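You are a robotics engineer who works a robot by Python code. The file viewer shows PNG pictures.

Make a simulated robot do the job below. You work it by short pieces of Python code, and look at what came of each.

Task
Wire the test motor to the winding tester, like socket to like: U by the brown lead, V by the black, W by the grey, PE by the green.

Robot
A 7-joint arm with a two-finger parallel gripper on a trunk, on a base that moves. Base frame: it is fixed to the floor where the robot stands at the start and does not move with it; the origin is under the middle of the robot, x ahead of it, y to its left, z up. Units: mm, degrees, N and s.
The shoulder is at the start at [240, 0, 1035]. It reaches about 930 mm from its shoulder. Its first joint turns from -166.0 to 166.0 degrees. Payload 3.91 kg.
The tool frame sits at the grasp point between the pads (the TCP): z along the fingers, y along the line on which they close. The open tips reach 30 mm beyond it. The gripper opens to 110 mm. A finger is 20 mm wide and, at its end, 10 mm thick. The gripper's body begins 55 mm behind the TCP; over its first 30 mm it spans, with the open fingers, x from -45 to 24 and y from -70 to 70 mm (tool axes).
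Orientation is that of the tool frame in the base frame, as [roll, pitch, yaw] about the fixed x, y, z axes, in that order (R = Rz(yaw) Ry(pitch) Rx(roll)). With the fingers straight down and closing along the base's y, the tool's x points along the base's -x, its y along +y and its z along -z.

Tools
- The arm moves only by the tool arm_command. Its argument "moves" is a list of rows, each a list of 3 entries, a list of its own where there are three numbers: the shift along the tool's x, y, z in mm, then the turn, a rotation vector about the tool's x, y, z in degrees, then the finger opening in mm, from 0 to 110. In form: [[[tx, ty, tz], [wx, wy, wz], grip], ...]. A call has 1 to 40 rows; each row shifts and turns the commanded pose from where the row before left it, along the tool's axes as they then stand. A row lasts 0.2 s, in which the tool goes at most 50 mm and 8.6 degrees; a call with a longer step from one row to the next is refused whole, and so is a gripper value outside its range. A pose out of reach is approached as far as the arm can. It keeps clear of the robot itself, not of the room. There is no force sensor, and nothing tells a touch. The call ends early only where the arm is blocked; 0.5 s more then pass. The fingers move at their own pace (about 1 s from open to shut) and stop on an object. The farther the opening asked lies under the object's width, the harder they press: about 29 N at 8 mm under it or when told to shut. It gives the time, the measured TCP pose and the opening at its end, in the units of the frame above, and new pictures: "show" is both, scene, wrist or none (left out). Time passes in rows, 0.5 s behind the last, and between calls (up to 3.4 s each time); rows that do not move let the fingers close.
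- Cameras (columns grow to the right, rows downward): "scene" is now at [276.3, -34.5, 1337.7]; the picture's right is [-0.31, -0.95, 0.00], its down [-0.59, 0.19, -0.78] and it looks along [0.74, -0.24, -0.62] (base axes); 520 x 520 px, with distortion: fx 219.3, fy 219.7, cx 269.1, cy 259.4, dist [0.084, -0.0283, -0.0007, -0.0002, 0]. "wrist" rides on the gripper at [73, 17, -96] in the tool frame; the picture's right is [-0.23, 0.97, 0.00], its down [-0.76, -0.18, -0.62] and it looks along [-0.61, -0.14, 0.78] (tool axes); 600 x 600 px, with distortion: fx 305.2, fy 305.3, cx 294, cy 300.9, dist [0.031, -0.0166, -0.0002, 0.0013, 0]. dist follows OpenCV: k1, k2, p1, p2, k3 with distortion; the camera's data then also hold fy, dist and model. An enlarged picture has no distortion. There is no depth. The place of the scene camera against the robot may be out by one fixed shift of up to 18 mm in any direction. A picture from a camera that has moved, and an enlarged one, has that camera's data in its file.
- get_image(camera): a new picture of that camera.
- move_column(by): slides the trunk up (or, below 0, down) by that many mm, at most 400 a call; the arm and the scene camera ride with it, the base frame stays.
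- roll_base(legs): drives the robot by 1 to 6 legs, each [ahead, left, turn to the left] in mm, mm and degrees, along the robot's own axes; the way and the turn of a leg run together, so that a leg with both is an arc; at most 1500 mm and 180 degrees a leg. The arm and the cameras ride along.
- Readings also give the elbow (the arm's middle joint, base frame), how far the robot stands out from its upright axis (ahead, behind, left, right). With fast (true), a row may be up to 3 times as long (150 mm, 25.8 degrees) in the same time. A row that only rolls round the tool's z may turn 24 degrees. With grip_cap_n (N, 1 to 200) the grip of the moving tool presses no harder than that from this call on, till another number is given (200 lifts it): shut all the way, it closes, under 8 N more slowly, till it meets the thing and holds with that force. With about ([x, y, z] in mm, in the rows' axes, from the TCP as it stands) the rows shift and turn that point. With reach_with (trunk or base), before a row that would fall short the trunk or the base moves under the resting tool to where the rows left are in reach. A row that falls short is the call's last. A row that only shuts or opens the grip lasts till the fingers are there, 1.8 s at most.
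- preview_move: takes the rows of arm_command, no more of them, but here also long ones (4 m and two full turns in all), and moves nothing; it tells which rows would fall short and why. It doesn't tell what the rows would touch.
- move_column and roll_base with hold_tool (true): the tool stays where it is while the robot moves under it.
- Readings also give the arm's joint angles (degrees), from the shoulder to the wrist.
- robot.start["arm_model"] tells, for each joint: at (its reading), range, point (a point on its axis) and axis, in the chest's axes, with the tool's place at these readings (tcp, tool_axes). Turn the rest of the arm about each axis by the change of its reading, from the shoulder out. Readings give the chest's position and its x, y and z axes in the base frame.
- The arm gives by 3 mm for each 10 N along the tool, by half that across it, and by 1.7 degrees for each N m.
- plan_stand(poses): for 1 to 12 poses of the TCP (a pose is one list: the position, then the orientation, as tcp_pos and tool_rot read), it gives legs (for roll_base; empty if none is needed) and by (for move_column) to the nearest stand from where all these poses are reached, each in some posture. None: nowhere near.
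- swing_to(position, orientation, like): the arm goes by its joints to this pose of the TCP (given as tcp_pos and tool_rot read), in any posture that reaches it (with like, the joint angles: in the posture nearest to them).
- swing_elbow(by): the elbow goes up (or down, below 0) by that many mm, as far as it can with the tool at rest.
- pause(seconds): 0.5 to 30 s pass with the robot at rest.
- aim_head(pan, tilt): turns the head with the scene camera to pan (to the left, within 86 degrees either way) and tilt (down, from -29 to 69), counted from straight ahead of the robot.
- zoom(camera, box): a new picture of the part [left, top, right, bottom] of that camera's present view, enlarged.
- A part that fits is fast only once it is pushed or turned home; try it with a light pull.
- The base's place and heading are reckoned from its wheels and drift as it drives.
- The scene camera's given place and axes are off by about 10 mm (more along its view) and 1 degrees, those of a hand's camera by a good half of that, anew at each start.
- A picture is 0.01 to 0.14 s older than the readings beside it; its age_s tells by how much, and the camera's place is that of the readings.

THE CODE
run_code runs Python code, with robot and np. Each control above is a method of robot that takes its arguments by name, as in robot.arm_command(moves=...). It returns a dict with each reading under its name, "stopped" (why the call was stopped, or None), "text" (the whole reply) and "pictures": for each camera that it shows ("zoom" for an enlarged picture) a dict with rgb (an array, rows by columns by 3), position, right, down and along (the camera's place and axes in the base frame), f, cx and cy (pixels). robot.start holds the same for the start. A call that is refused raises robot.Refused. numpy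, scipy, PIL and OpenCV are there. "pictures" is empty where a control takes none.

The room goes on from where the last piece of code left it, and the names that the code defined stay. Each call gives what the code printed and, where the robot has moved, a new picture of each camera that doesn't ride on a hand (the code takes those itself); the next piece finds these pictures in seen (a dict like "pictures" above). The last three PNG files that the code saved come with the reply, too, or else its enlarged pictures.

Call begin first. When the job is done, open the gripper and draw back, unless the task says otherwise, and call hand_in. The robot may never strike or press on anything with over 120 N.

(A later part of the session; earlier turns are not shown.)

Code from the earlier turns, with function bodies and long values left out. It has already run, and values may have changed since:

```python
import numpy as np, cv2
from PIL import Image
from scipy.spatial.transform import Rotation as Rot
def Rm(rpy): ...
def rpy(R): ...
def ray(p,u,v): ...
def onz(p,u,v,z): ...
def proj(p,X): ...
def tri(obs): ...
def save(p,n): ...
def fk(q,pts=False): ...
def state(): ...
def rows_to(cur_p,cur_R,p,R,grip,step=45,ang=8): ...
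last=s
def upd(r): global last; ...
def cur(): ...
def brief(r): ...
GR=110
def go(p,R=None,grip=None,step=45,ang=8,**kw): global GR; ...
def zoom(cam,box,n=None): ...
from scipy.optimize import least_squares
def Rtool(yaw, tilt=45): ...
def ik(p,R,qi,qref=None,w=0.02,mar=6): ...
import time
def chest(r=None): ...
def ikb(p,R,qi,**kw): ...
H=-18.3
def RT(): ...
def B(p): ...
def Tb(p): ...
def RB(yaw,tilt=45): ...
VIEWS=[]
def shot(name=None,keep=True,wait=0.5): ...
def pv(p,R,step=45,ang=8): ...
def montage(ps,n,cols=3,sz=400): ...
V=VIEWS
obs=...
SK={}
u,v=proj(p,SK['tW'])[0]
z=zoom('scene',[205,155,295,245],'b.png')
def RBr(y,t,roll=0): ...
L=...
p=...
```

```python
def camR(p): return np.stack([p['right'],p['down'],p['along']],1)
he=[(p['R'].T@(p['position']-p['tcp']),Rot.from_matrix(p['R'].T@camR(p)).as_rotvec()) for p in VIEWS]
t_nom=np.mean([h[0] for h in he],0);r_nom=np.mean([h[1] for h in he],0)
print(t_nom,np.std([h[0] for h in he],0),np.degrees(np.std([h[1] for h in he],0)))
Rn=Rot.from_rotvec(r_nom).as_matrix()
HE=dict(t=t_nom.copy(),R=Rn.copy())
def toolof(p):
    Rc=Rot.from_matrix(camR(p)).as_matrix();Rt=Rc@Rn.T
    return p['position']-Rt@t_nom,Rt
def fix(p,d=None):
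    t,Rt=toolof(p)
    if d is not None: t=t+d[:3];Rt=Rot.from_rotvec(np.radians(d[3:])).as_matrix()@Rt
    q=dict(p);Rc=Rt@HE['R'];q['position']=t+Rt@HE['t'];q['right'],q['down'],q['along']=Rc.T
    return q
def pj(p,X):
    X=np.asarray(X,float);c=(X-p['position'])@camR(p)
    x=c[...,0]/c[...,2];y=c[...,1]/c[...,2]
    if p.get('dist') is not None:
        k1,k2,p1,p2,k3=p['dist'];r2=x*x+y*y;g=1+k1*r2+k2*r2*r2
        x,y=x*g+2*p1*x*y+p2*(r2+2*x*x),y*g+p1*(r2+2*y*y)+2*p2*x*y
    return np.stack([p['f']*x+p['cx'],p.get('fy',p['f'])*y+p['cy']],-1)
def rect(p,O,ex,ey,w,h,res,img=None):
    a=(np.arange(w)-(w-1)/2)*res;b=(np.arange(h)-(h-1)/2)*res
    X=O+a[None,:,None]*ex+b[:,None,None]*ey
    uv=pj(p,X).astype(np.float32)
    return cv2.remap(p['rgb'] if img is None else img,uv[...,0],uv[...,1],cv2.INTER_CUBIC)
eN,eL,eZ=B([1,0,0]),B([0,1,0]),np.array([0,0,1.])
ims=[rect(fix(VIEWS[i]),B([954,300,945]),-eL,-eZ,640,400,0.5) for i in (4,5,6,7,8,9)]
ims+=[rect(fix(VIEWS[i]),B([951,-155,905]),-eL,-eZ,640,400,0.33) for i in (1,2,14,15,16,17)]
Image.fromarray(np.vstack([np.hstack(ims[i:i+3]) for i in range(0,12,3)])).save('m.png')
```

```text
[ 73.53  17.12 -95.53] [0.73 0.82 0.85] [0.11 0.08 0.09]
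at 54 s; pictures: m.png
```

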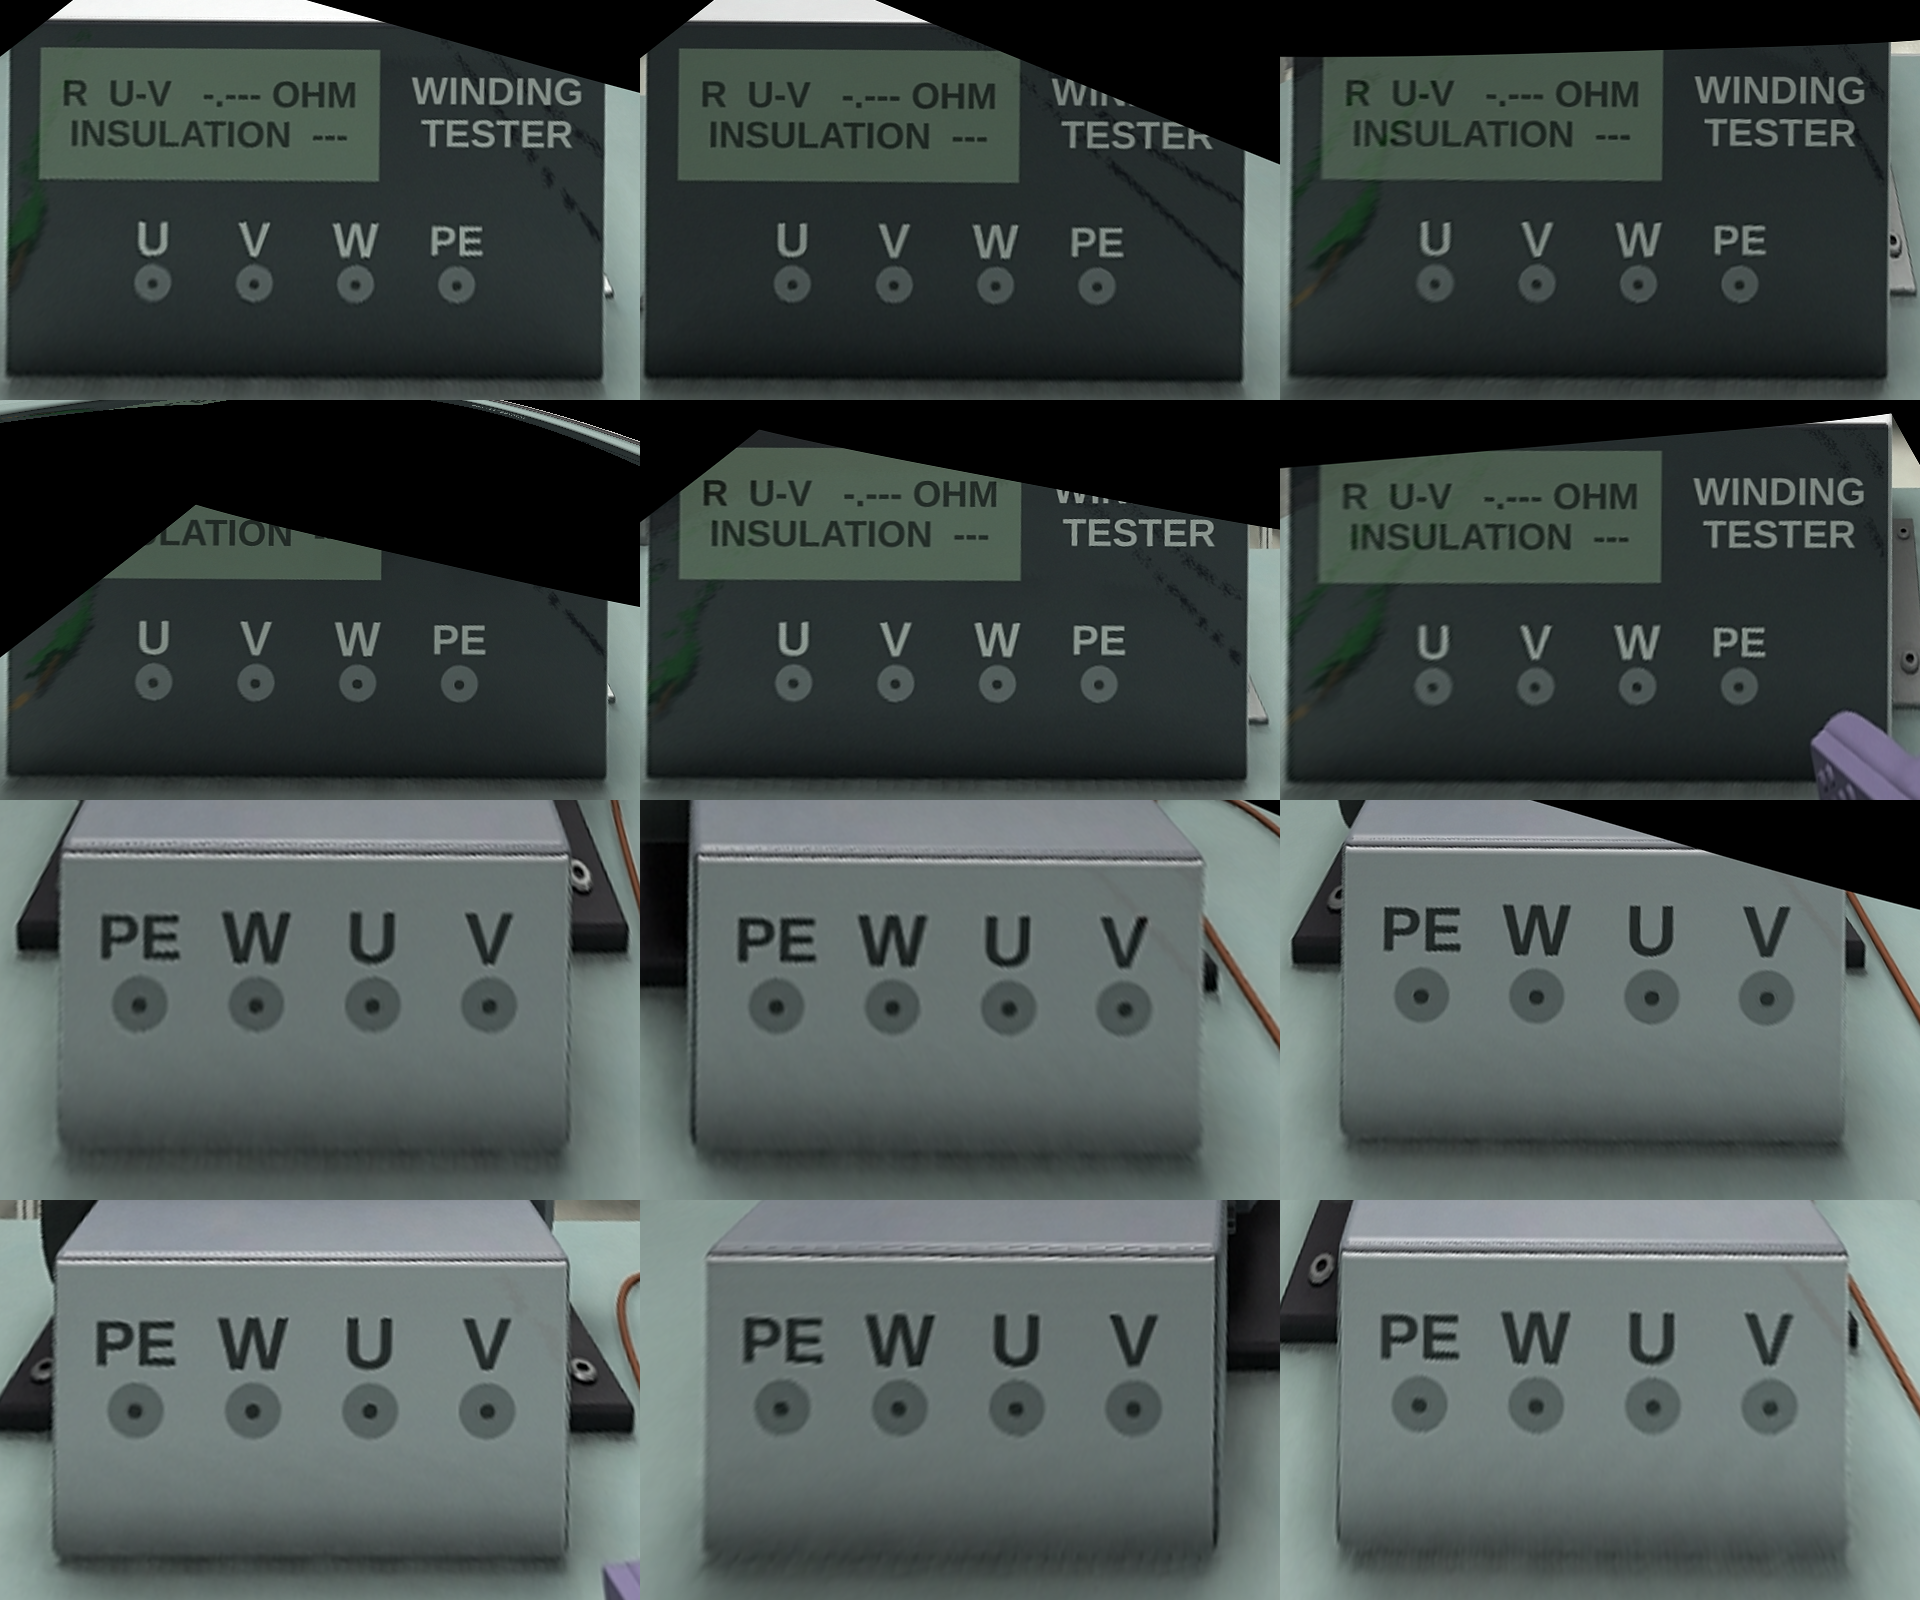

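```python
def gray(p):
    if 'g' not in p: p['g']=cv2.cvtColor(p['rgb'],cv2.COLOR_RGB2GRAY).astype(np.float32)
    return p['g']
GM=np.ones((600,600),np.uint8)
cv2.fillPoly(GM,[np.array([[0,445],[20,410],[50,395],[105,315],[150,265],[180,262],[196,300],[150,405],[490,358],[418,255],[420,205],[455,203],[485,235],[515,240],[600,315],[600,600],[0,600]])],0)
def subpk(m):
    y,x=np.unravel_index(np.argmax(m),m.shape)
    if x in(0,m.shape[1]-1) or y in(0,m.shape[0]-1): return None
    f=lambda a,b,c:0.5*(a-c)/(a-2*b+c)
    return x+f(*m[y,x-1:x+2]),y+f(*m[y-1:y+2,x]),m[y,x]
def track(p,X,ex,ey,tpl,res,srch,mask=True):
    h,w=tpl.shape;s=int(srch/res)
    C=np.array([X+a*ex*w*res/2+b*ey*h*res/2 for a in(-1,0,1) for b in(-1,0,1)])
    if ((C-p['position'])@p['along']).min()<20: return None
    c=(C-p['position'])@camR(p)
    if np.abs(c[:,:2]/c[:,2:]).max()>1.1: return None
    uv=pj(p,C)
    if uv.min()<3 or uv.max()>596: return None
    if mask and not GM[uv[:,1].astype(int),uv[:,0].astype(int)].all(): return None
    im=rect(p,X,ex,ey,w+2*s,h+2*s,res,gray(p))
    k=subpk(cv2.matchTemplate(im,tpl,cv2.TM_CCOEFF_NORMED))
    if k is None: return None
    Y=X+(k[0]-s)*res*ex+(k[1]-s)*res*ey
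    return pj(p,Y),k[2],Y
def socktpl(kind,res=0.25,w=92):
    a=(np.arange(w*4)-(w*4-1)/2)*res/4;r=np.hypot(a[None],a[:,None])
    t=(np.where(r<2.4,40,np.where(r<9.1,85,45)) if kind=='t' else np.where(r<2.4,45,np.where(r<9.1,95,135))).astype(np.float32)
    return cv2.GaussianBlur(cv2.resize(t,(w,w),interpolation=cv2.INTER_AREA),(0,0),1.5)
F={} # name: X, ex, ey, tpl,res
for k,x in zip(['tU','tV','tW','tPE'],[152,254,355,457]): F[k]=[B([954,300-(x-319.5)*.5,945-(284.5-199.5)*.5]),-eL,-eZ,socktpl('t'),.25]
for k,x in zip(['mPE','mW','mU','mV'],[135,252,370,487]): F[k]=[B([951,-155-(x-319.5)*.33,905-(209-199.5)*.33]),-eL,-eZ,socktpl('m'),.25]
def addf(k,vi,X,ex,ey,w,h,res):
    F[k]=[X,ex,ey,rect(fix(VIEWS[vi]),X,ex,ey,w,h,res,gray(VIEWS[vi])),res]
for j,(x,y) in enumerate([(152,238),(254,238),(355,240),(457,240),(75,95),(140,95),(232,97),(290,97),(340,97),(95,135),(160,135),(220,135),(275,135),(330,138),(435,92),(490,92),(550,92),(445,135),(500,135),(550,135),(379,181),(379,50),(41,49)]):
    addf('tf%d'%j,4,B([954,300-(x-319.5)*.5,945-(y-199.5)*.5]),-eL,-eZ,80,66,0.33)
for j,(x,y) in enumerate([(135,143),(252,143),(370,143),(487,143)]):
    addf('mf%d'%j,15,B([951,-155-(x-319.5)*.33,905-(y-199.5)*.33]),-eL,-eZ,110,80,0.25)
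def gather(views,D=None,srch=6,thr=0.8,keys=None):
    O=[]
    for i,p0 in enumerate(views):
        gray(p0);p=fix(p0,None if D is None else D[i])
        for k,(X,ex,ey,t,res) in F.items():
            if keys is not None and k not in keys: continue
            o=track(p,X,ex,ey,t,res,srch)
            if o and o[1]>thr: O.append((i,k,o[0],o[1]))
    return O
O=gather(VIEWS)
print(len(O),[sum(o[0]==i for o in O) for i in range(len(VIEWS))])
from scipy.sparse import lil_matrix
def BA(views,O,sp=0.5,sr=0.08,spx=0.2):
    keys=[k for k in F if sum(o[1]==k for o in O)>=3];ki={k:i for i,k in enumerate(keys)}
    O=[o for o in O if o[1] in ki];nv=len(views)
    tl=[toolof(p) for p in views];tp=np.array([t[0] for t in tl]);tR=np.array([t[1] for t in tl])
    vi=np.array([o[0] for o in O]);pi=np.array([ki[o[1]] for o in O]);uv=np.array([o[2] for o in O])
    p0=dict(views[0]);p0.update(position=np.zeros(3),right=np.eye(3)[0],down=np.eye(3)[1],along=np.eye(3)[2])
    def un(x): return x[:6],x[6:6+6*nv].reshape(-1,6),x[6+6*nv:].reshape(-1,3)
    def res(x,raw=False):
        h,D,P=un(x);Rh=Rn@Rot.from_rotvec(np.radians(h[3:])).as_matrix();th=t_nom+h[:3]
        Rt=Rot.from_rotvec(np.radians(D[:,3:])).as_matrix()@tR;c=tp+D[:,:3]+Rt@th;Rc=Rt@Rh
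        Xc=np.einsum('ni,nij->nj',P[pi]-c[vi],Rc[vi]);e=pj(p0,Xc)-uv
        if raw: return e
        e=e/spx;nn=np.linalg.norm(e,axis=1,keepdims=True);e=e/np.sqrt(np.maximum(1,nn/2))
        return np.r_[e.ravel(),(D/np.array([sp]*3+[sr]*3)).ravel(),h/np.array([6,6,6,1,1,1.])]
    x0=np.r_[np.zeros(6+6*nv),np.array([F[k][0] for k in keys]).ravel()]
    s=least_squares(res,x0,method='lm',max_nfev=20000)
    h,D,P=un(s.x);e=res(s.x,True)
    sd=np.sqrt(np.diag(np.linalg.inv(s.jac.T@s.jac)))
    print('rms',np.sqrt((e**2).mean()),'med',np.median(np.abs(e)),'h',h,'sd',sd[:6],'Dstd',D.std(0))
    HE['t']=t_nom+h[:3];HE['R']=Rn@Rot.from_rotvec(np.radians(h[3:])).as_matrix()
    for k in keys: F[k][0]=P[ki[k]]
    return D,e,O
t0=time.time()
D,e,O=BA(VIEWS,O);print(time.time()-t0)
for k in F: print(k,Tb(F[k][0]))
```

```text
277 [10, 8, 8, 11, 24, 20, 25, 9, 19, 25, 19, 9, 27, 18, 8, 8, 8, 8, 5, 8]
rms 0.030966300901715482 med 0.0181737109317055 h [-2.8  -2.35  5.69  0.39  0.45  0.2 ] sd [0.5  0.45 0.57 0.07 0.06 0.05] Dstd [0.41 0.42 0.37 0.02 0.03 0.04]
3.068873167037964
tU [954.89 380.93 901.7 ]
tV [954.66 330.94 901.69]
tW [954.49 281.14 901.62]
tPE [954.36 231.3  901.51]
mPE [953.32 -96.56 900.56]
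mW [ 953.25 -134.61  900.41]
mU [ 953.07 -172.68  900.44]
mV [ 953.09 -210.81  900.19]
tf0 [954.93 381.36 923.33]
tf1 [954.79 331.18 923.57]
tf2 [954.59 281.4  922.94]
tf3 [954.44 231.08 923.19]
tf4 [955.03 420.09 993.22]
tf5 [954.96 388.11 993.37]
tf6 [954.78 342.72 992.72]
tf7 [954.7  314.13 992.92]
tf8 [954.62 289.45 993.05]
tf9 [955.   410.01 973.67]
tf10 [954.9  378.01 973.83]
tf11 [954.82 348.46 974.  ]
tf12 [954.72 321.34 974.19]
tf13 [954.59 294.17 972.92]
tf14 [954.48 242.53 995.86]
tf15 [954.35 215.34 996.07]
tf16 [954.25 185.62 996.27]
tf17 [954.44 237.42 974.76]
tf18 [954.41 210.21 974.87]
tf19 [954.31 185.49 975.04]
tf20 [954.57 269.84 951.89]
tf21 [ 954.    270.25 1019.75]
tf22 [ 954.    439.25 1020.25]
mf0 [953.44 -96.45 922.18]
mf1 [ 953.31 -134.34  922.27]
mf2 [ 953.22 -172.68  922.22]
mf3 [ 953.16 -210.84  922.19]
at 54 s; pictures: none, as the robot has not moved
```

```python
H=-18.47
eN,eL=B([1,0,0]),B([0,1,0])
O=gather(VIEWS,D,srch=3);D,e,O=BA(VIEWS,O)
for k in list(F)[:8]: print(k,Tb(F[k][0]))
def grip(g,**kw):
    global GR
    GR=g;r=upd(robot.arm_command(moves=[[[0,0,0],[0,0,0],float(g)]],**kw));return r
def toolcam(p):
    q=dict(p);q['position']=HE['t'].copy();q['right'],q['down'],q['along']=HE['R'].T;return q
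go(B([760,60,1000]),RB(0,45))
FZ={}
for g,box in ((110,[120,230,220,330]),(110,[400,180,500,280]),(30,[210,190,370,350])):
    grip(g);r=upd(robot.pause(seconds=0.5));print(r['gripper_width'])
    FZ[len(FZ)]=(zoom('wrist',box,'f%d.png'%len(FZ)),r['gripper_width'])
```

```text
rms 0.03195730118840301 med 0.018461721812869314 h [-2.79 -2.44  5.64  0.39  0.46  0.21] sd [0.5  0.45 0.56 0.07 0.06 0.05] Dstd [0.41 0.43 0.37 0.02 0.03 0.04]
tU [953.76 383.77 901.74]
tV [953.73 333.81 901.66]
tW [953.71 283.99 901.58]
tPE [953.72 234.12 901.46]
mPE [953.62 -93.74 900.58]
mW [ 953.62 -131.78  900.49]
mU [ 953.54 -169.85  900.52]
mV [ 953.67 -207.97  900.28]
t 55.4 pos [739.5, -185.0, 999.6] rot [-179.8, -44.9, -18.6] w 109.9 q [78.0, 105.9, -96.5, 134.7, -128.2, 54.4, 75.9] elb [304.1, -321.0, 1239.6] stop None
109.9
109.9
29.7
at 59 s; pictures: scene, f0.png, f1.png, f2.png
```

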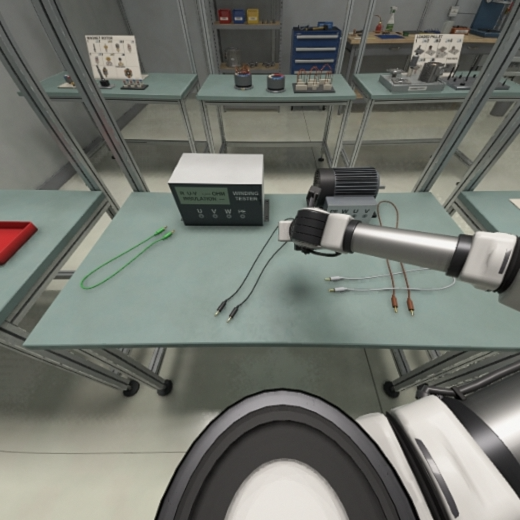

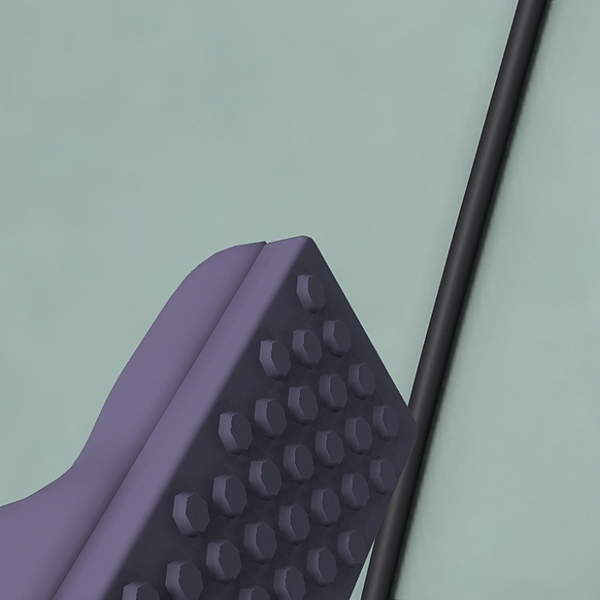

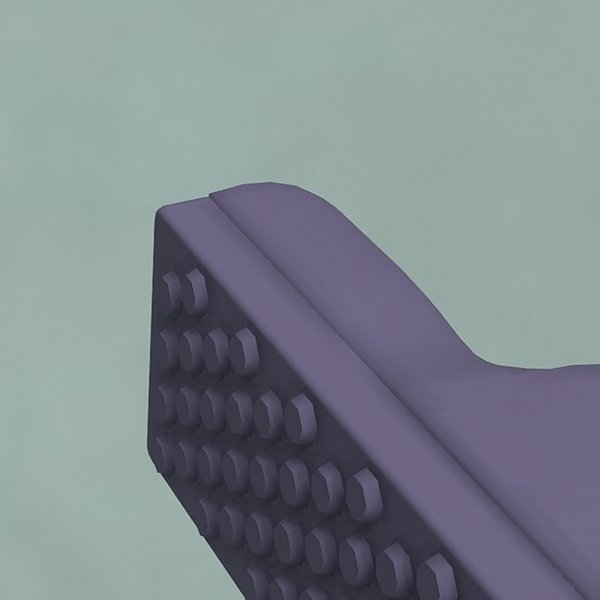

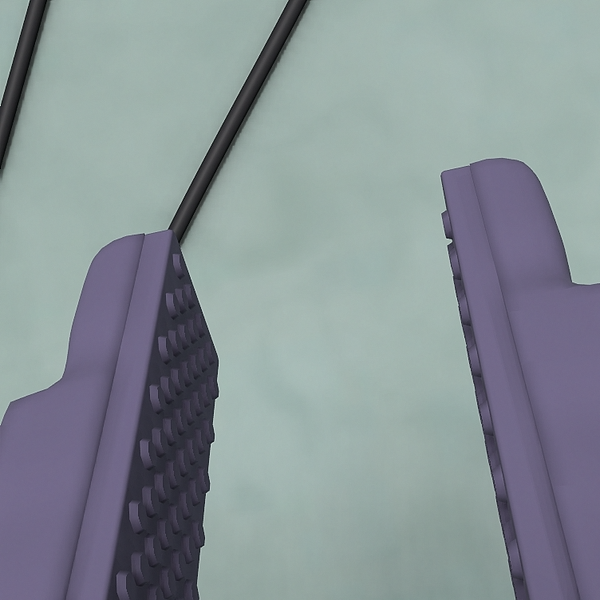

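```python
def shifted(p,dy):
    q=toolcam(p);q['position']=q['position']+np.array([0,dy,0]);return q
a,b,c=FZ[0][0],FZ[1][0],FZ[2][0]
# left finger (y<0)
print('L top',tri([(shifted(a,55),311,237),(shifted(c,14.85),173,231)]))
print('L low',tri([(shifted(a,55),418,424),(shifted(c,14.85),219,360)]))
print('R top',tri([(shifted(b,-55),156,208),(shifted(c,-14.85),441,172)]))
o,d=ray(toolcam(b),147,452);print('R low',o+d*(55.7-o[1])/d[1])
# table height by texture NCC between views
def tab_h(i,j,n0,l0,sz=70):
    best=[]
    for z in np.arange(846,866,1.):
        ims=[]
        for k in (i,j):
            im=rect(fix(VIEWS[k],D[k]),B([n0,l0,z]),-eL,-eN,sz,sz,1.0,gray(VIEWS[k]))
            ims.append(cv2.GaussianBlur(im,(0,0),1.2)-cv2.GaussianBlur(im,(0,0),7))
        best.append(np.corrcoef(ims[0].ravel(),ims[1].ravel())[0,1])
    k=int(np.argmax(best));return 846+k,round(best[k],2),np.array(best[max(k-1,0):k+2])
print(tab_h(1,16,860,-120),tab_h(14,19,870,-120),tab_h(15,17,860,-130),tab_h(4,9,870,290),tab_h(7,10,870,290),tab_h(6,5,870,290))
```

```text
L top (array([ 9.62, -0.73, 29.68]), [0.0, 0.0])
L low (array([-9.11, -0.5 , 29.41]), [0.19, 0.19])
R top (array([ 9.97,  1.48, 29.57]), [0.02, 0.02])
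R low [-7.93 55.7  27.44]
(850, np.float64(0.92), array([0.92, 0.92, 0.92])) (850, np.float64(0.88), array([0.87, 0.88, 0.88])) (851, np.float64(0.85), array([0.85, 0.85, 0.85])) (852, np.float64(0.85), array([0.85, 0.85, 0.85])) (847, np.float64(0.94), array([0.93, 0.94, 0.94])) (852, np.float64(0.92), array([0.92, 0.92, 0.9 ]))
at 59 s; pictures: none, as the robot has not moved
```

```python
def path(wps,step=45,ang=8,preview=False,**kw):
    cp,cR=cur();rows=[]
    for p,R in wps:
        rows+=rows_to(cp,cR,p,R,GR,step,ang);cp,cR=np.array(p,float),R
    if preview: return robot.preview_move(moves=rows[:40])['text']
    for i in range(0,len(rows),40):
        r=upd(robot.arm_command(moves=rows[i:i+40],**kw))
        if r['stopped'] or 'out of reach' in r['text']: break
    brief(r);return r
wp=[(B([740,120,1000]),RB(45)),(B([700,200,990]),RB(100)),(B([630,240,960]),RB(150))]
print(path(wp,preview=True))
```

```text
every row is in reach
at 59 s; pictures: scene
```

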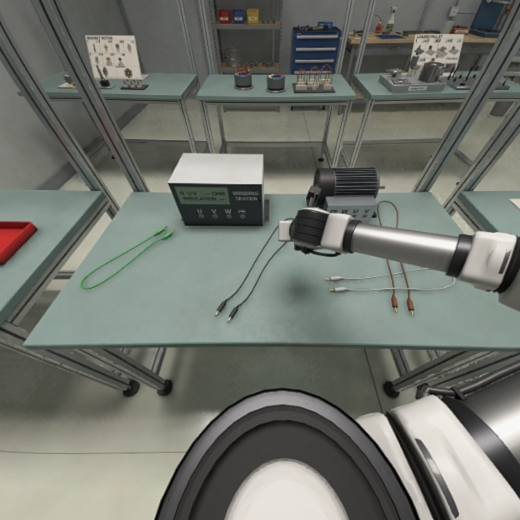

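```python
path(wp)
P1=shot('w.png',keep=False)
```

```text
t 63.5 pos [672.9, 28.7, 960.0] rot [-179.6, -45.0, 131.8] w 29.7 q [49.3, 85.3, -91.9, 108.2, -50.1, 90.8, -90.9] elb [473.1, -288.0, 1110.1] stop None
at 64 s; pictures: scene, w.png
```

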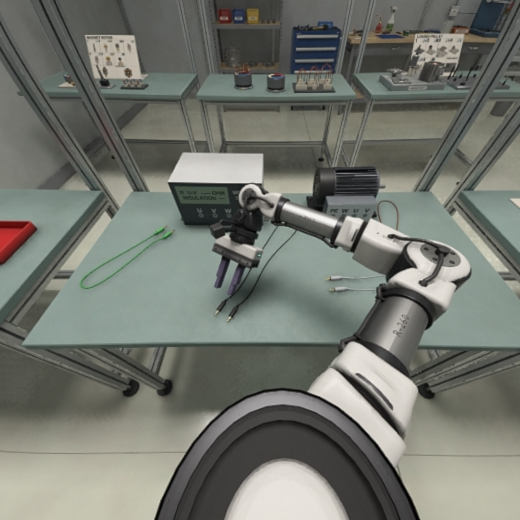

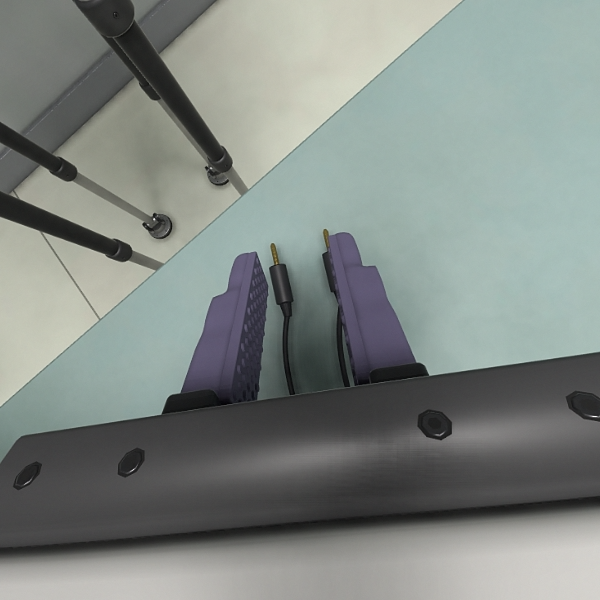

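```python
TZ=851.
def tobase(p): return fix(p)
print(Tb(onz(fix(P1),273,243,858)),Tb(onz(fix(P1),286,303,858)),Tb(onz(fix(P1),325,229,858)))
def zat(X,half=50,name=None,wait=0.5):
    p=shot(keep=False,wait=wait);u,v=pj(fix(p),X)
    u=float(np.clip(u,half,600-half));v=float(np.clip(v,half,600-half))
    z=zoom('wrist',[u-half,v-half,u+half,v+half],name);z['full']=p;z['tcp']=p['tcp'];z['R']=p['R']
    return z
c0=onz(fix(P1),279,277,858);print(Tb(c0))
grip(100)
PZ=[]
for k,(d,y,t) in enumerate([((25,-10,70),150,45),((85,10,60),170,50),((15,-70,80),130,45)]):
    go(c0+B(d),RB(y,t));PZ.append(zat(c0,60,'p%d.png'%k))
```

```text
[566.74 249.61 858.  ] [607.77 228.73 858.  ] [584.66 284.82 858.  ]
[589.58 236.88 858.  ]
t 65.8 pos [655.7, 20.8, 929.2] rot [179.8, -45.1, 131.8] w 100.4 q [52.5, 82.7, -95.1, 110.6, -53.4, 89.3, -92.7] elb [455.1, -294.4, 1092.7] stop None
t 67.3 pos [717.0, 18.7, 918.4] rot [-180.0, -50.3, 151.5] w 100.4 q [35.2, 82.1, -96.7, 88.0, -51.9, 105.0, -112.5] elb [545.3, -233.2, 1096.2] stop None
t 69.4 pos [626.1, -33.0, 936.3] rot [179.8, -44.9, 111.6] w 100.4 q [69.3, 84.8, -96.9, 118.6, -53.1, 80.3, -85.5] elb [355.8, -327.8, 1110.7] stop None
at 70 s; pictures: scene, p0.png, p1.png, p2.png
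```

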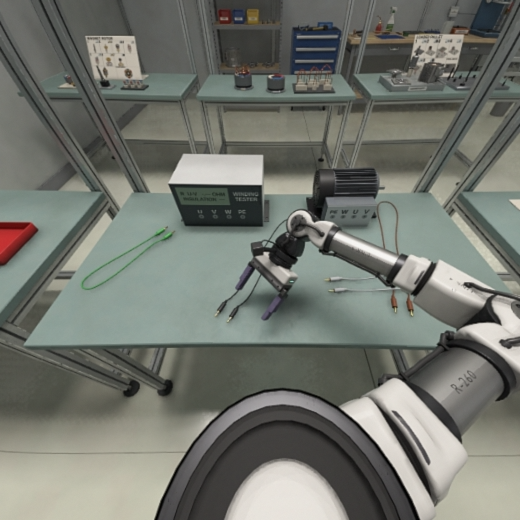

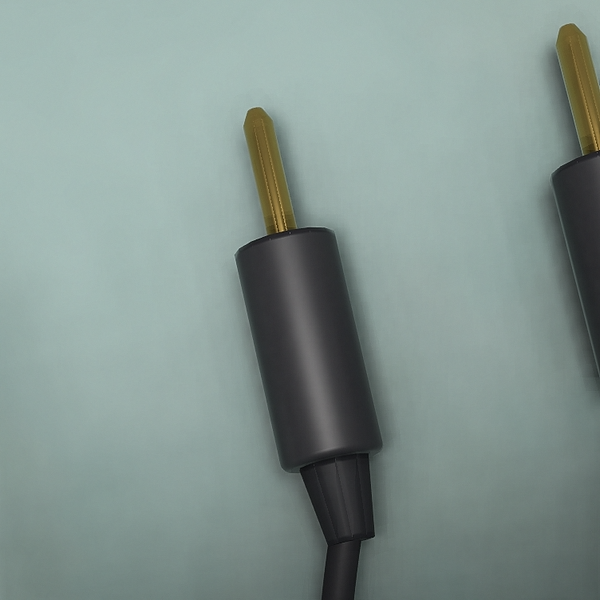

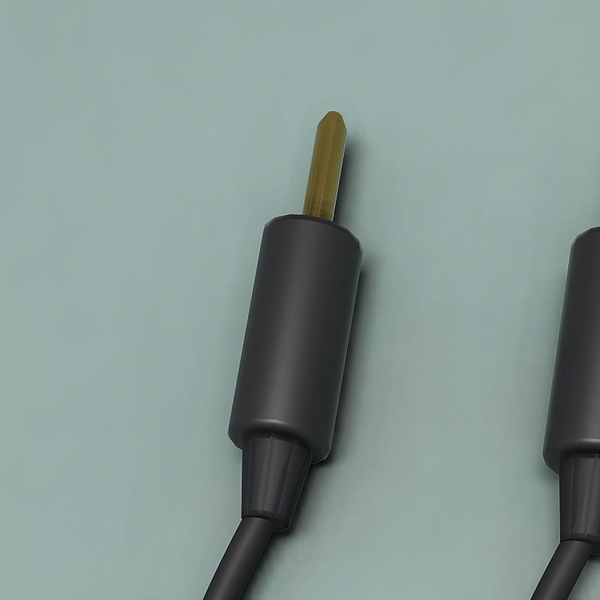

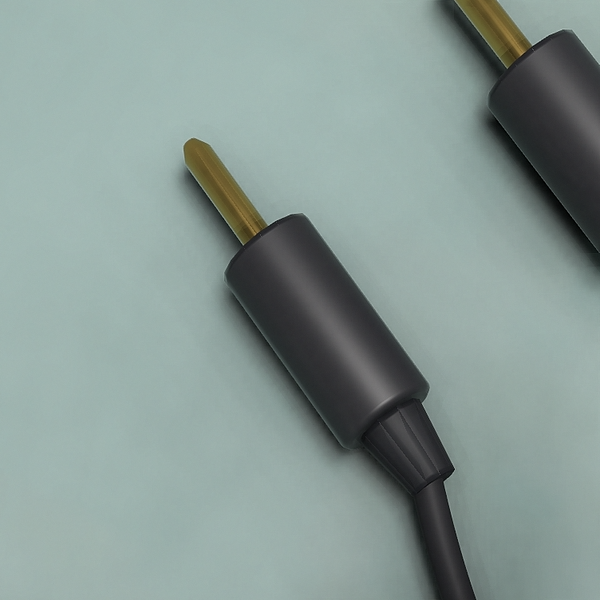

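```python
Zs=[fix(z) for z in PZ]
tip,e1=tri(list(zip(Zs,[254,333,190],[107,111,139])));rel,e2=tri(list(zip(Zs,[350,266,433],[541,522,483])))
print(Tb(tip),e1,Tb(rel),e2,np.linalg.norm(tip-rel))
from scipy.ndimage import map_coordinates,gaussian_filter1d
def dirv(y,p): y,p=np.radians([y,p]);return np.array([np.cos(y)*np.cos(p),np.sin(y)*np.cos(p),np.sin(p)])
def sil(p,tip,a,s,r,side):
    C=tip-s*a;v=p['position']-C;vp=v-(v@a)*a;dd=np.linalg.norm(vp);vp/=dd;w=np.cross(a,vp)
    return C+r*(vp*(r/dd)+side*w*np.sqrt(1-(r/dd)**2)),side*w
def edge(p,P,w,rng=12,col=None):
    u=pj(p,P);nrm=pj(p,P+w*0.5)-u;nrm/=np.linalg.norm(nrm);tg=np.array([-nrm[1],nrm[0]])
    t=np.arange(-rng,rng+.01,.5);pts=u+t[:,None,None]*nrm+np.arange(-3,4)[None,:,None]*tg
    if pts.min()<1 or pts.max()>p['rgb'].shape[0]-2: return None
    pr=np.stack([map_coordinates(p['rgb'][...,c].astype(float),[pts[...,1],pts[...,0]],order=1).mean(1) for c in range(3)],1)
    if col=='gold': g=gaussian_filter1d((pr[:,2]-pr[:,0])/(pr.sum(1)/3+15)*100,1.5,order=1)
    else: g=np.linalg.norm(gaussian_filter1d(pr,1.5,axis=0,order=1),axis=1)
    k=int(np.argmax(g[2:-2]))+2;den=g[k-1]-2*g[k]+g[k+1];dk=0.5*(g[k-1]-g[k+1])/den if den<0 else 0
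    return u+(t[k]+np.clip(dk,-1,1)*.5)*nrm,g[k]
def raydist(p,uv,tip,a):
    o,d=ray(p,*uv);m=np.cross(d,a);return abs((tip-o)@m)/np.linalg.norm(m)
a=(tip-rel)/np.linalg.norm(tip-rel)
rp,rb=2.0,7.0
for it,rg in enumerate((14,8,5)):
    E=[]
    for p in Zs:
        for s,r,kind in [(s,rp,0) for s in np.linspace(4,16,7)]+[(s,rb,1) for s in np.linspace(23,45,10)]:
            for side in(-1,1):
                P,w=sil(p,tip,a,s,r,side);o=edge(p,P,w,rg,'gold' if kind==0 else None)
                if o: E.append((p,o[0],kind))
    tips=list(zip(Zs,[(254,107),(333,111),(190,139)]))
    def res(x):
        aa=dirv(x[3],x[4]);return np.r_[[raydist(p,uv,x[:3],aa)-x[5+k] for p,uv,k in E],np.concatenate([(pj(p,x[:3])-uv)*0.1 for p,uv in tips])]
    s=least_squares(res,np.r_[tip,np.degrees(np.arctan2(a[1],a[0])),np.degrees(np.arcsin(a[2])),rp,rb],loss='soft_l1',f_scale=0.1)
    tip=s.x[:3];a=dirv(*s.x[3:5]);rp,rb=s.x[5:];print(Tb(tip),s.x[3]-H,s.x[4:],np.std(s.fun))
def along_s(p,uv,tip,a):
    o,d=ray(p,*uv);t=np.linalg.lstsq(np.stack([d,a],1),tip-o,rcond=None)[0];return t[1]
print([along_s(Zs[0],uv,tip,a) for uv in [(235,256),(336,234),(281,468),(383,447),(326,543),(374,538)]])
```

```text
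[566.74 248.62 858.97] [0.67, 0.36, 0.43] [616.27 223.31 857.66] [0.8, 0.49, 0.42] 55.639908054947455
[566.12 248.98 857.84] 153.0356665105432 [0.77 1.86 6.45] 0.4141189970290411
[566.09 249.   857.78] 153.0701375234769 [0.64 1.83 6.45] 0.40684976533663036
[566.1  248.98 857.81] 153.13663591588704 [0.68 1.84 6.49] 0.27218917401288284
[np.float64(19.120841375193173), np.float64(19.27376601260463), np.float64(46.343403381485), np.float64(46.581593637529586), np.float64(56.491759601279426), np.float64(57.171744722749374)]
at 70 s; pictures: none, as the robot has not moved
```

```python
TZ=851.3;PZ0=857.8;RP,RBD=1.87,6.5
def goldmask(im):
    h=cv2.cvtColor(im,cv2.COLOR_RGB2HSV)
    m=((h[...,0]>=15)&(h[...,0]<=33)&(h[...,1]>85)&(h[...,2]>45)).astype(np.uint8)
    return cv2.morphologyEx(cv2.morphologyEx(m,cv2.MORPH_CLOSE,np.ones((5,5),np.uint8)),cv2.MORPH_OPEN,np.ones((5,5),np.uint8))
def findpin(p,tip,a):
    m=goldmask(p['rgb']);n_,lab,st,cen=cv2.connectedComponentsWithStats(m)
    c=pj(p,tip-9*a);ks=[k for k in range(1,n_) if st[k,4]>300]
    k=min(ks,key=lambda k:np.linalg.norm(cen[k]-c))
    P=np.argwhere(lab==k)[:,::-1].astype(float);mu=P.mean(0);d=np.linalg.svd(P-mu,full_matrices=False)[2][0]
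    if d@(pj(p,tip)-c)<0: d=-d
    s=(P-mu)@d;return mu+d*s.max(),mu+d*s.min()
def tipedge(p,tip,a):
    o=edge(p,tip,a,10,'gold');return o[0]
def drawplug(p,tip,a,name,extra=[]):
    im=p['rgb'].copy()
    for s0,s1,r in((2.3,18.5,RP),(18.5,47,RBD)):
        for side in(-1,1):
            u=[pj(p,sil(p,tip,a,s,r,side)[0]) for s in(s0,s1)]
            cv2.line(im,tuple((u[0]*16).astype(int)),tuple((u[1]*16).astype(int)),(255,0,0),1,cv2.LINE_AA,4)
    for X in [tip]+list(extra): cv2.drawMarker(im,tuple(np.round(pj(p,X)).astype(int)),(0,0,255),cv2.MARKER_CROSS,14,1)
    Image.fromarray(im).save(name)
def fit_table(p,tip,a,z=None,body=True,name=None):
    z=PZ0 if z is None else z
    t,b=findpin(p,tip,a);tip=onz(p,*t,z);a=tip-onz(p,*b,z);a/=np.linalg.norm(a)
    for rg in (10,6,4):
        E=[]
        for s,r in [(s,RP) for s in np.linspace(4,15,7)]+([(s,RBD) for s in np.linspace(22,44,10)] if body else []):
            for side in(-1,1):
                P,w=sil(p,tip,a,s,r,side);o=edge(p,P,w,rg,'gold' if r==RP else None)
                if o: E.append((o[0],r))
        tu=tipedge(p,tip,a)
        def res(x):
            T=np.r_[x[:2],z];aa=dirv(x[2],0)
            return np.r_[[raydist(p,uv,T,aa)-r for uv,r in E],along_s(p,tu,T,aa)-0.15]
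        s=least_squares(res,np.r_[tip[:2],np.degrees(np.arctan2(a[1],a[0]))],loss='soft_l1',f_scale=0.1)
        tip=np.r_[s.x[:2],z];a=dirv(s.x[2],0)
    bw=np.median([f for f,(uv,r) in zip(s.fun,E) if r==RBD]) if body else 0
    print('plug tip',Tb(tip),'yaw',round(s.x[2]-H,2),'res',round(np.std(s.fun),3),'body dr',round(bw,3))
    if name: drawplug(p,tip,a,name)
    return tip,a
SC=36.
def grasp_pose(tip,a,up=0,tilt=45,sc=None):
    R=Rtool(np.degrees(np.arctan2(a[1],a[0])),tilt)
    corner=np.r_[(tip-(sc or SC)*a)[:2],TZ+1.0+up]
    return corner-R@np.array([-9.7,0.4,29.6]),R
tipA,aA=tip.copy(),a.copy()
grip(28)
p,R=grasp_pose(tipA,aA,25);go(p,R)
z=zat(tipA-24*aA,65);tipA,aA=fit_table(fix(z),tipA,aA,name='a.png')
print('cmd',p,'cam tool',toolof(z)[0],'read',z['tcp'])
```

```text
t 72.1 pos [649.4, 21.2, 904.2] rot [179.9, -45.2, 134.9] w 28.7 q [51.5, 82.1, -98.9, 109.8, -55.4, 88.6, -96.6] elb [462.0, -289.5, 1091.7] stop None
plug tip [566.32 249.43 857.8 ] yaw 153.12 res 0.11 body dr -0.113
cmd [650.73  20.92 905.09] cam tool [651.37  21.45 905.1 ] read [650.4  22.  906.2]
at 73 s; pictures: scene, a.png
```

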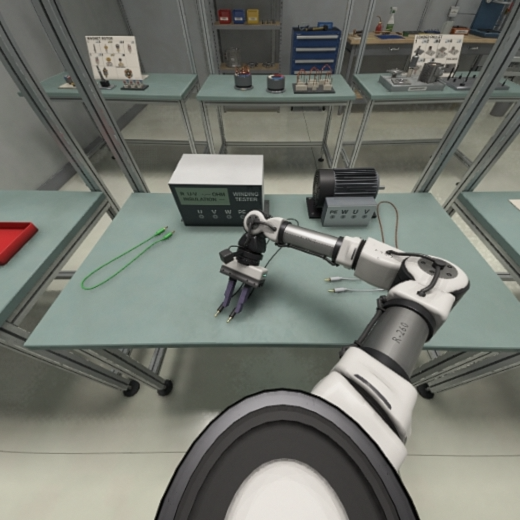

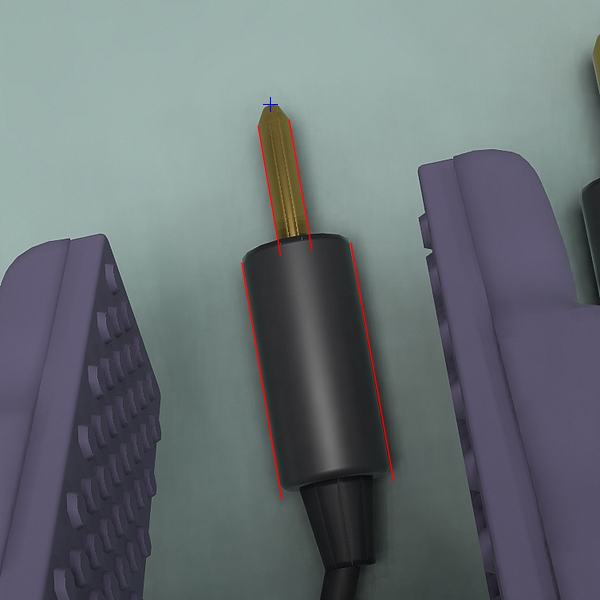

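```python
for i in range(3):
    r=upd(robot.pause(seconds=0.5));p_=robot.get_image(camera='wrist')['pictures']['wrist'];z_=zoom('wrist',[250,200,350,300])
    print(r['tcp_pos'],r['tool_rot'],r['joint angles'],toolof(p_)[0],toolof(z_)[0])
print({k:v for k,v in robot.get_image(camera='wrist').items() if k!='pictures'})
def rel(d,g=None,rot=None,n=1,extra=0,**kw):
    # shift d given in the base frame
    global GR
    if g is not None: GR=g
    R=cur()[1];v=list(map(float,R.T@np.array(d,float)/n));w=[0,0,0] if rot is None else list(map(float,R.T@np.array(rot,float)/n))
    return upd(robot.arm_command(moves=[[v,w,float(GR)]]*n+[[[0,0,0],[0,0,0],float(GR)]]*extra,**kw))
ref=z
for i in range(4):
    r=rel([0,0,0]);z=zat(tipA-24*aA,65);zz=fix(z);t_,a_=fit_table(zz,tipA,aA)
    print(r['tcp_pos'],z['tcp'],toolof(z)[0],'tip in tool',toolof(z)[1].T@(t_-toolof(z)[0]))
```

```text
[650.5, 22.0, 906.2] [179.9, -45.1, 134.8] [51.6, 82.1, -98.8, 109.9, -55.4, 88.5, -96.5] [651.47  21.44 905.1 ] [651.47  21.44 905.1 ]
[650.5, 22.0, 906.2] [179.9, -45.1, 134.8] [51.6, 82.1, -98.8, 109.9, -55.4, 88.5, -96.5] [651.46  21.44 905.1 ] [651.46  21.44 905.1 ]
[650.5, 22.0, 906.2] [179.9, -45.1, 134.8] [51.6, 82.1, -98.8, 109.9, -55.4, 88.5, -96.5] [651.45  21.44 905.1 ] [651.45  21.44 905.1 ]
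{'stopped': None, 'text': 'taken', 'taken': ''}
plug tip [566.38 249.48 857.8 ] yaw 153.01 res 0.074 body dr -0.153
[650.5, 22.0, 906.2] [650.5  22.  906.2] [651.46  21.45 905.1 ] tip in tool [ 2.02 -0.1  68.93]
plug tip [566.35 249.56 857.8 ] yaw 153.01 res 0.07 body dr -0.144
[650.5, 22.0, 906.2] [650.5  22.  906.2] [651.46  21.55 905.1 ] tip in tool [ 2.01 -0.11 68.92]
plug tip [566.39 249.48 857.8 ] yaw 153.01 res 0.073 body dr -0.152
[650.5, 22.0, 906.2] [650.5  22.  906.2] [651.46  21.45 905.1 ] tip in tool [ 2.02 -0.1  68.92]
plug tip [566.39 249.47 857.8 ] yaw 153.03 res 0.067 body dr -0.143
[650.5, 22.0, 906.2] [650.5  22.  906.2] [651.45  21.44 905.1 ] tip in tool [ 2.01 -0.09 68.92]
at 77 s; pictures: scene, 146_zoom.png, 150_zoom.png, 154_zoom.png
```

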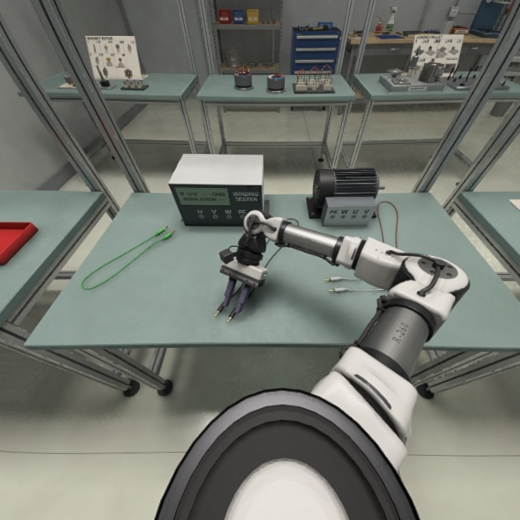

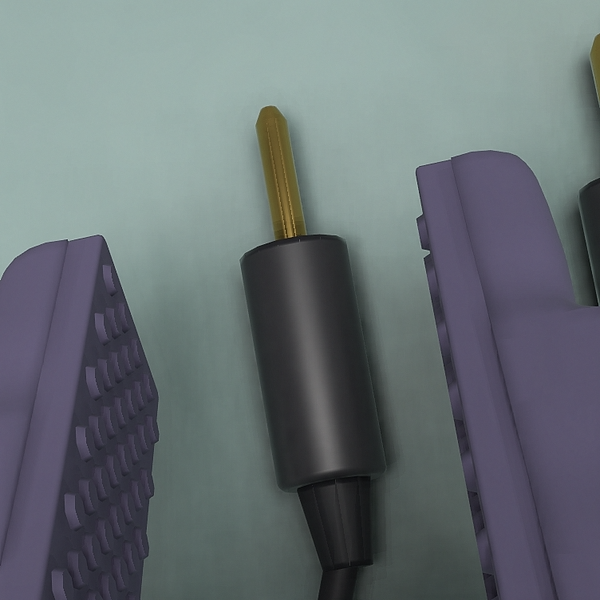

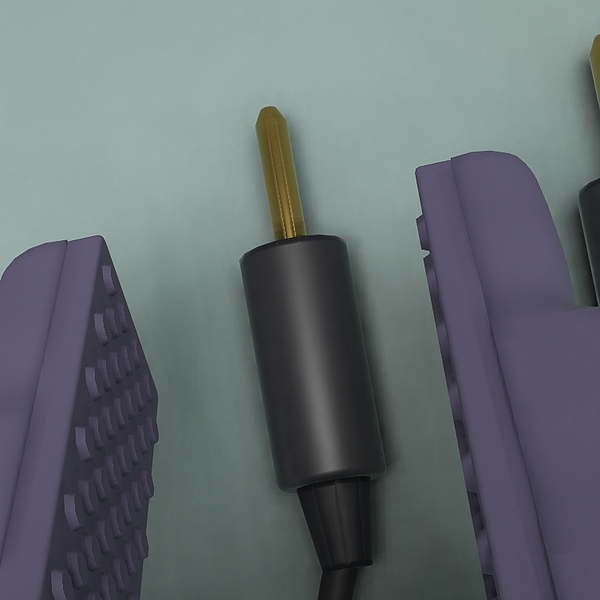

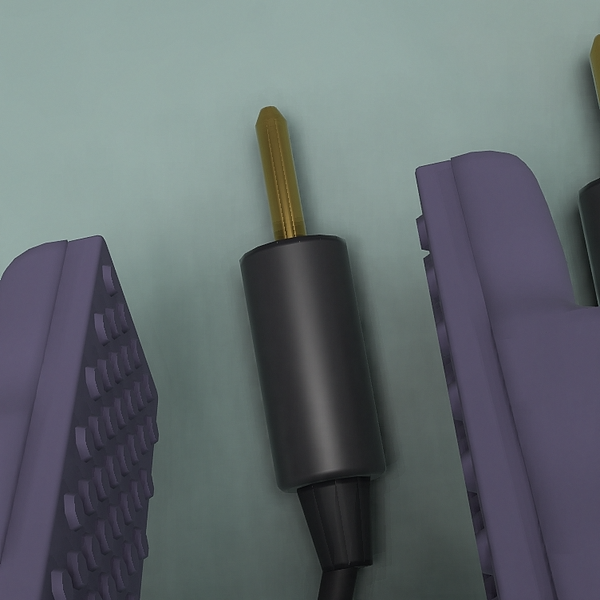

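```python
grip(105);rel([0,0,4])
lat=np.cross(eZ,aA);CZ=[];off=np.zeros(3)
for d in [(-28,0,0),(0,0,0),(28,0,0),(28,-35,0),(-28,-35,0),(0,-35,25),(0,30,25),(0,0,0)]:
    t=lat*d[0]+aA*d[1]+eZ*d[2];rel(t-off,n=2);off=t
    z=zat(tipA-24*aA,55);z['off']=t.copy();CZ.append(z)
    print(d,z['tcp']-t,toolof(z)[0]-t)
base=np.mean([(z['tcp']+toolof(z)[0])/2-z['off'] for z in CZ],0)
for mode in ('cmd','read'):
    Zs=[fix(z,np.r_[((base+z['off']) if mode=='cmd' else (z['tcp']+toolof(z)[0])/2)-toolof(z)[0],0,0,0]) for z in CZ]
    E=[];TP=[]
    for p in Zs:
        t_,a_=fit_table(p,tipA,aA);TP.append((p,tipedge(p,t_,a_)))
        for s,r,kind in [(s,RP,0) for s in np.linspace(4,15,5)]+[(s,RBD,1) for s in np.linspace(23,44,7)]:
            for side in(-1,1):
                P,w=sil(p,t_,a_,s,r,side);o=edge(p,P,w,4,'gold' if kind==0 else None)
                if o: E.append((p,o[0],kind))
    def res(x):
        aa=dirv(x[3],x[4]);return np.r_[[raydist(p,uv,x[:3],aa)-x[5+k] for p,uv,k in E],[along_s(p,uv,x[:3],aa)-0.15 for p,uv in TP]]
    s=least_squares(res,np.r_[tipA,153+H,0,RP,RBD],loss='soft_l1',f_scale=0.1)
    print(mode,Tb(s.x[:3]),s.x[3]-H,s.x[4:],np.std(s.fun))
save(CZ[2],'a.png')
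```

```text
(-28, 0, 0) [652.38  21.22 911.4 ] [652.89  20.84 911.68]
(0, 0, 0) [651.5  22.  910. ] [651.77  20.47 909.93]
(28, 0, 0) [651.22  21.38 910.6 ] [652.72  20.84 910.13]
(28, -35, 0) [650.42  22.48 909.9 ] [652.23  21.94 910.31]
(-28, -35, 0) [650.68  21.62 909.7 ] [651.57  20.34 909.53]
(0, -35, 25) [651.5  21.8 910.1] [650.81  21.23 909.84]
(0, 30, 25) [651.88  21.66 909.3 ] [650.49  20.5  909.87]
(0, 0, 0) [651.   21.5 908.9] [651.37  19.86 909.69]
plug tip [565.15 248.77 857.8 ] yaw 152.92 res 0.062 body dr -0.157
plug tip [565.55 248.86 857.8 ] yaw 152.95 res 0.033 body dr -0.125
plug tip [565.51 248.77 857.8 ] yaw 153.26 res 0.056 body dr -0.135
plug tip [565.71 248.67 857.8 ] yaw 153.22 res 0.051 body dr -0.133
plug tip [565.59 249.48 857.8 ] yaw 152.9 res 0.053 body dr -0.151
plug tip [565.65 249.03 857.8 ] yaw 152.98 res 0.026 body dr -0.129
plug tip [565.83 249.36 857.8 ] yaw 153.02 res 0.059 body dr -0.128
plug tip [565.69 249.44 857.8 ] yaw 153.07 res 0.021 body dr -0.091
cmd [564.97 249.24 856.32] 153.11373326885848 [-0.76  1.82  6.41] 0.3257124602019559
plug tip [565.56 248.84 857.8 ] yaw 152.92 res 0.044 body dr -0.103
plug tip [565.68 248.89 857.8 ] yaw 152.95 res 0.034 body dr -0.129
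plug tip [565.87 248.87 857.8 ] yaw 153.26 res 0.052 body dr -0.122
plug tip [565.19 249.55 857.8 ] yaw 153.22 res 0.05 body dr -0.131
plug tip [565.58 249.1  857.8 ] yaw 152.9 res 0.058 body dr -0.167
plug tip [565.25 249.17 857.8 ] yaw 152.98 res 0.027 body dr -0.131
plug tip [565.65 249.1  857.8 ] yaw 153.02 res 0.063 body dr -0.145
plug tip [565.83 248.74 857.8 ] yaw 153.06 res 0.03 body dr -0.12
read [565.9  248.92 858.49] 153.08346008365467 [-0.66  1.8   6.34] 0.13681871620061645
at 90 s; pictures: scene, a.png
```

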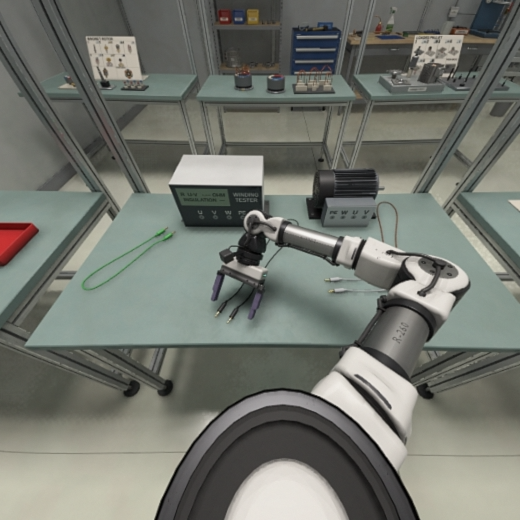

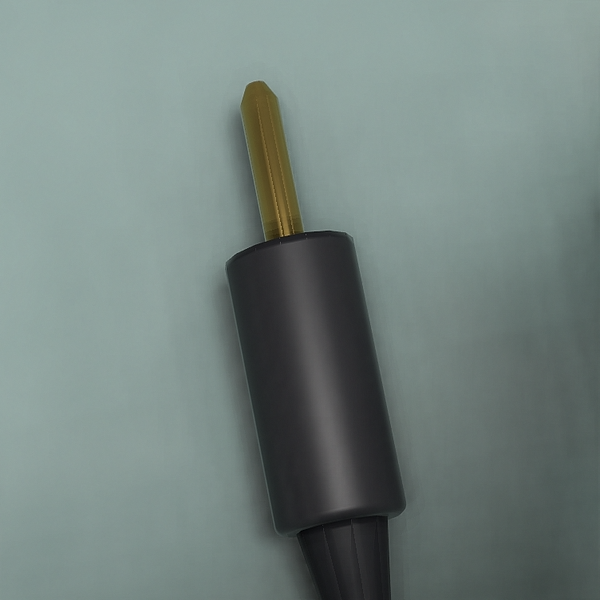

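```python
RP,RBD=1.82,6.38
PZ0=857.6;TZ=851.1
def tool(z):
    t,R=toolof(z);return (t+z['tcp'])/2,R
def fx(z): 
    t,R=toolof(z);return fix(z,np.r_[(z['tcp']-t)/2,0,0,0])
grip(28)
z=zat(tipA-24*aA,60);tipA,aA=fit_table(fx(z),tipA,aA)
p,R=grasp_pose(tipA,aA,0)
t,Rt=tool(z);print('move',p-t,np.degrees(Rot.from_matrix(R@Rt.T).as_rotvec()))
r=rel(p-t,rot=np.degrees(Rot.from_matrix(R@Rt.T).as_rotvec()),n=4);brief(r)
z=zat(tipA-24*aA,65);t_,a_=fit_table(fx(z),tipA,aA,name='a.png');print(tool(z)[0]-p)
```

```text
plug tip [565.74 248.73 857.6 ] yaw 153.09 res 0.056 body dr 0.012
move [ -0.9    0.09 -29.41] [-0.07 -0.11 -0.1 ]
t 92.6 pos [649.5, 20.7, 880.3] rot [179.9, -45.1, 134.8] w 28.3 q [51.3, 80.1, -101.5, 108.5, -58.1, 87.3, -98.2] elb [456.7, -289.1, 1080.4] stop None
plug tip [565.79 249.09 857.6 ] yaw 152.91 res 0.018 body dr -0.039
[ 0.52  0.3  -0.22]
at 93 s; pictures: scene, a.png
```

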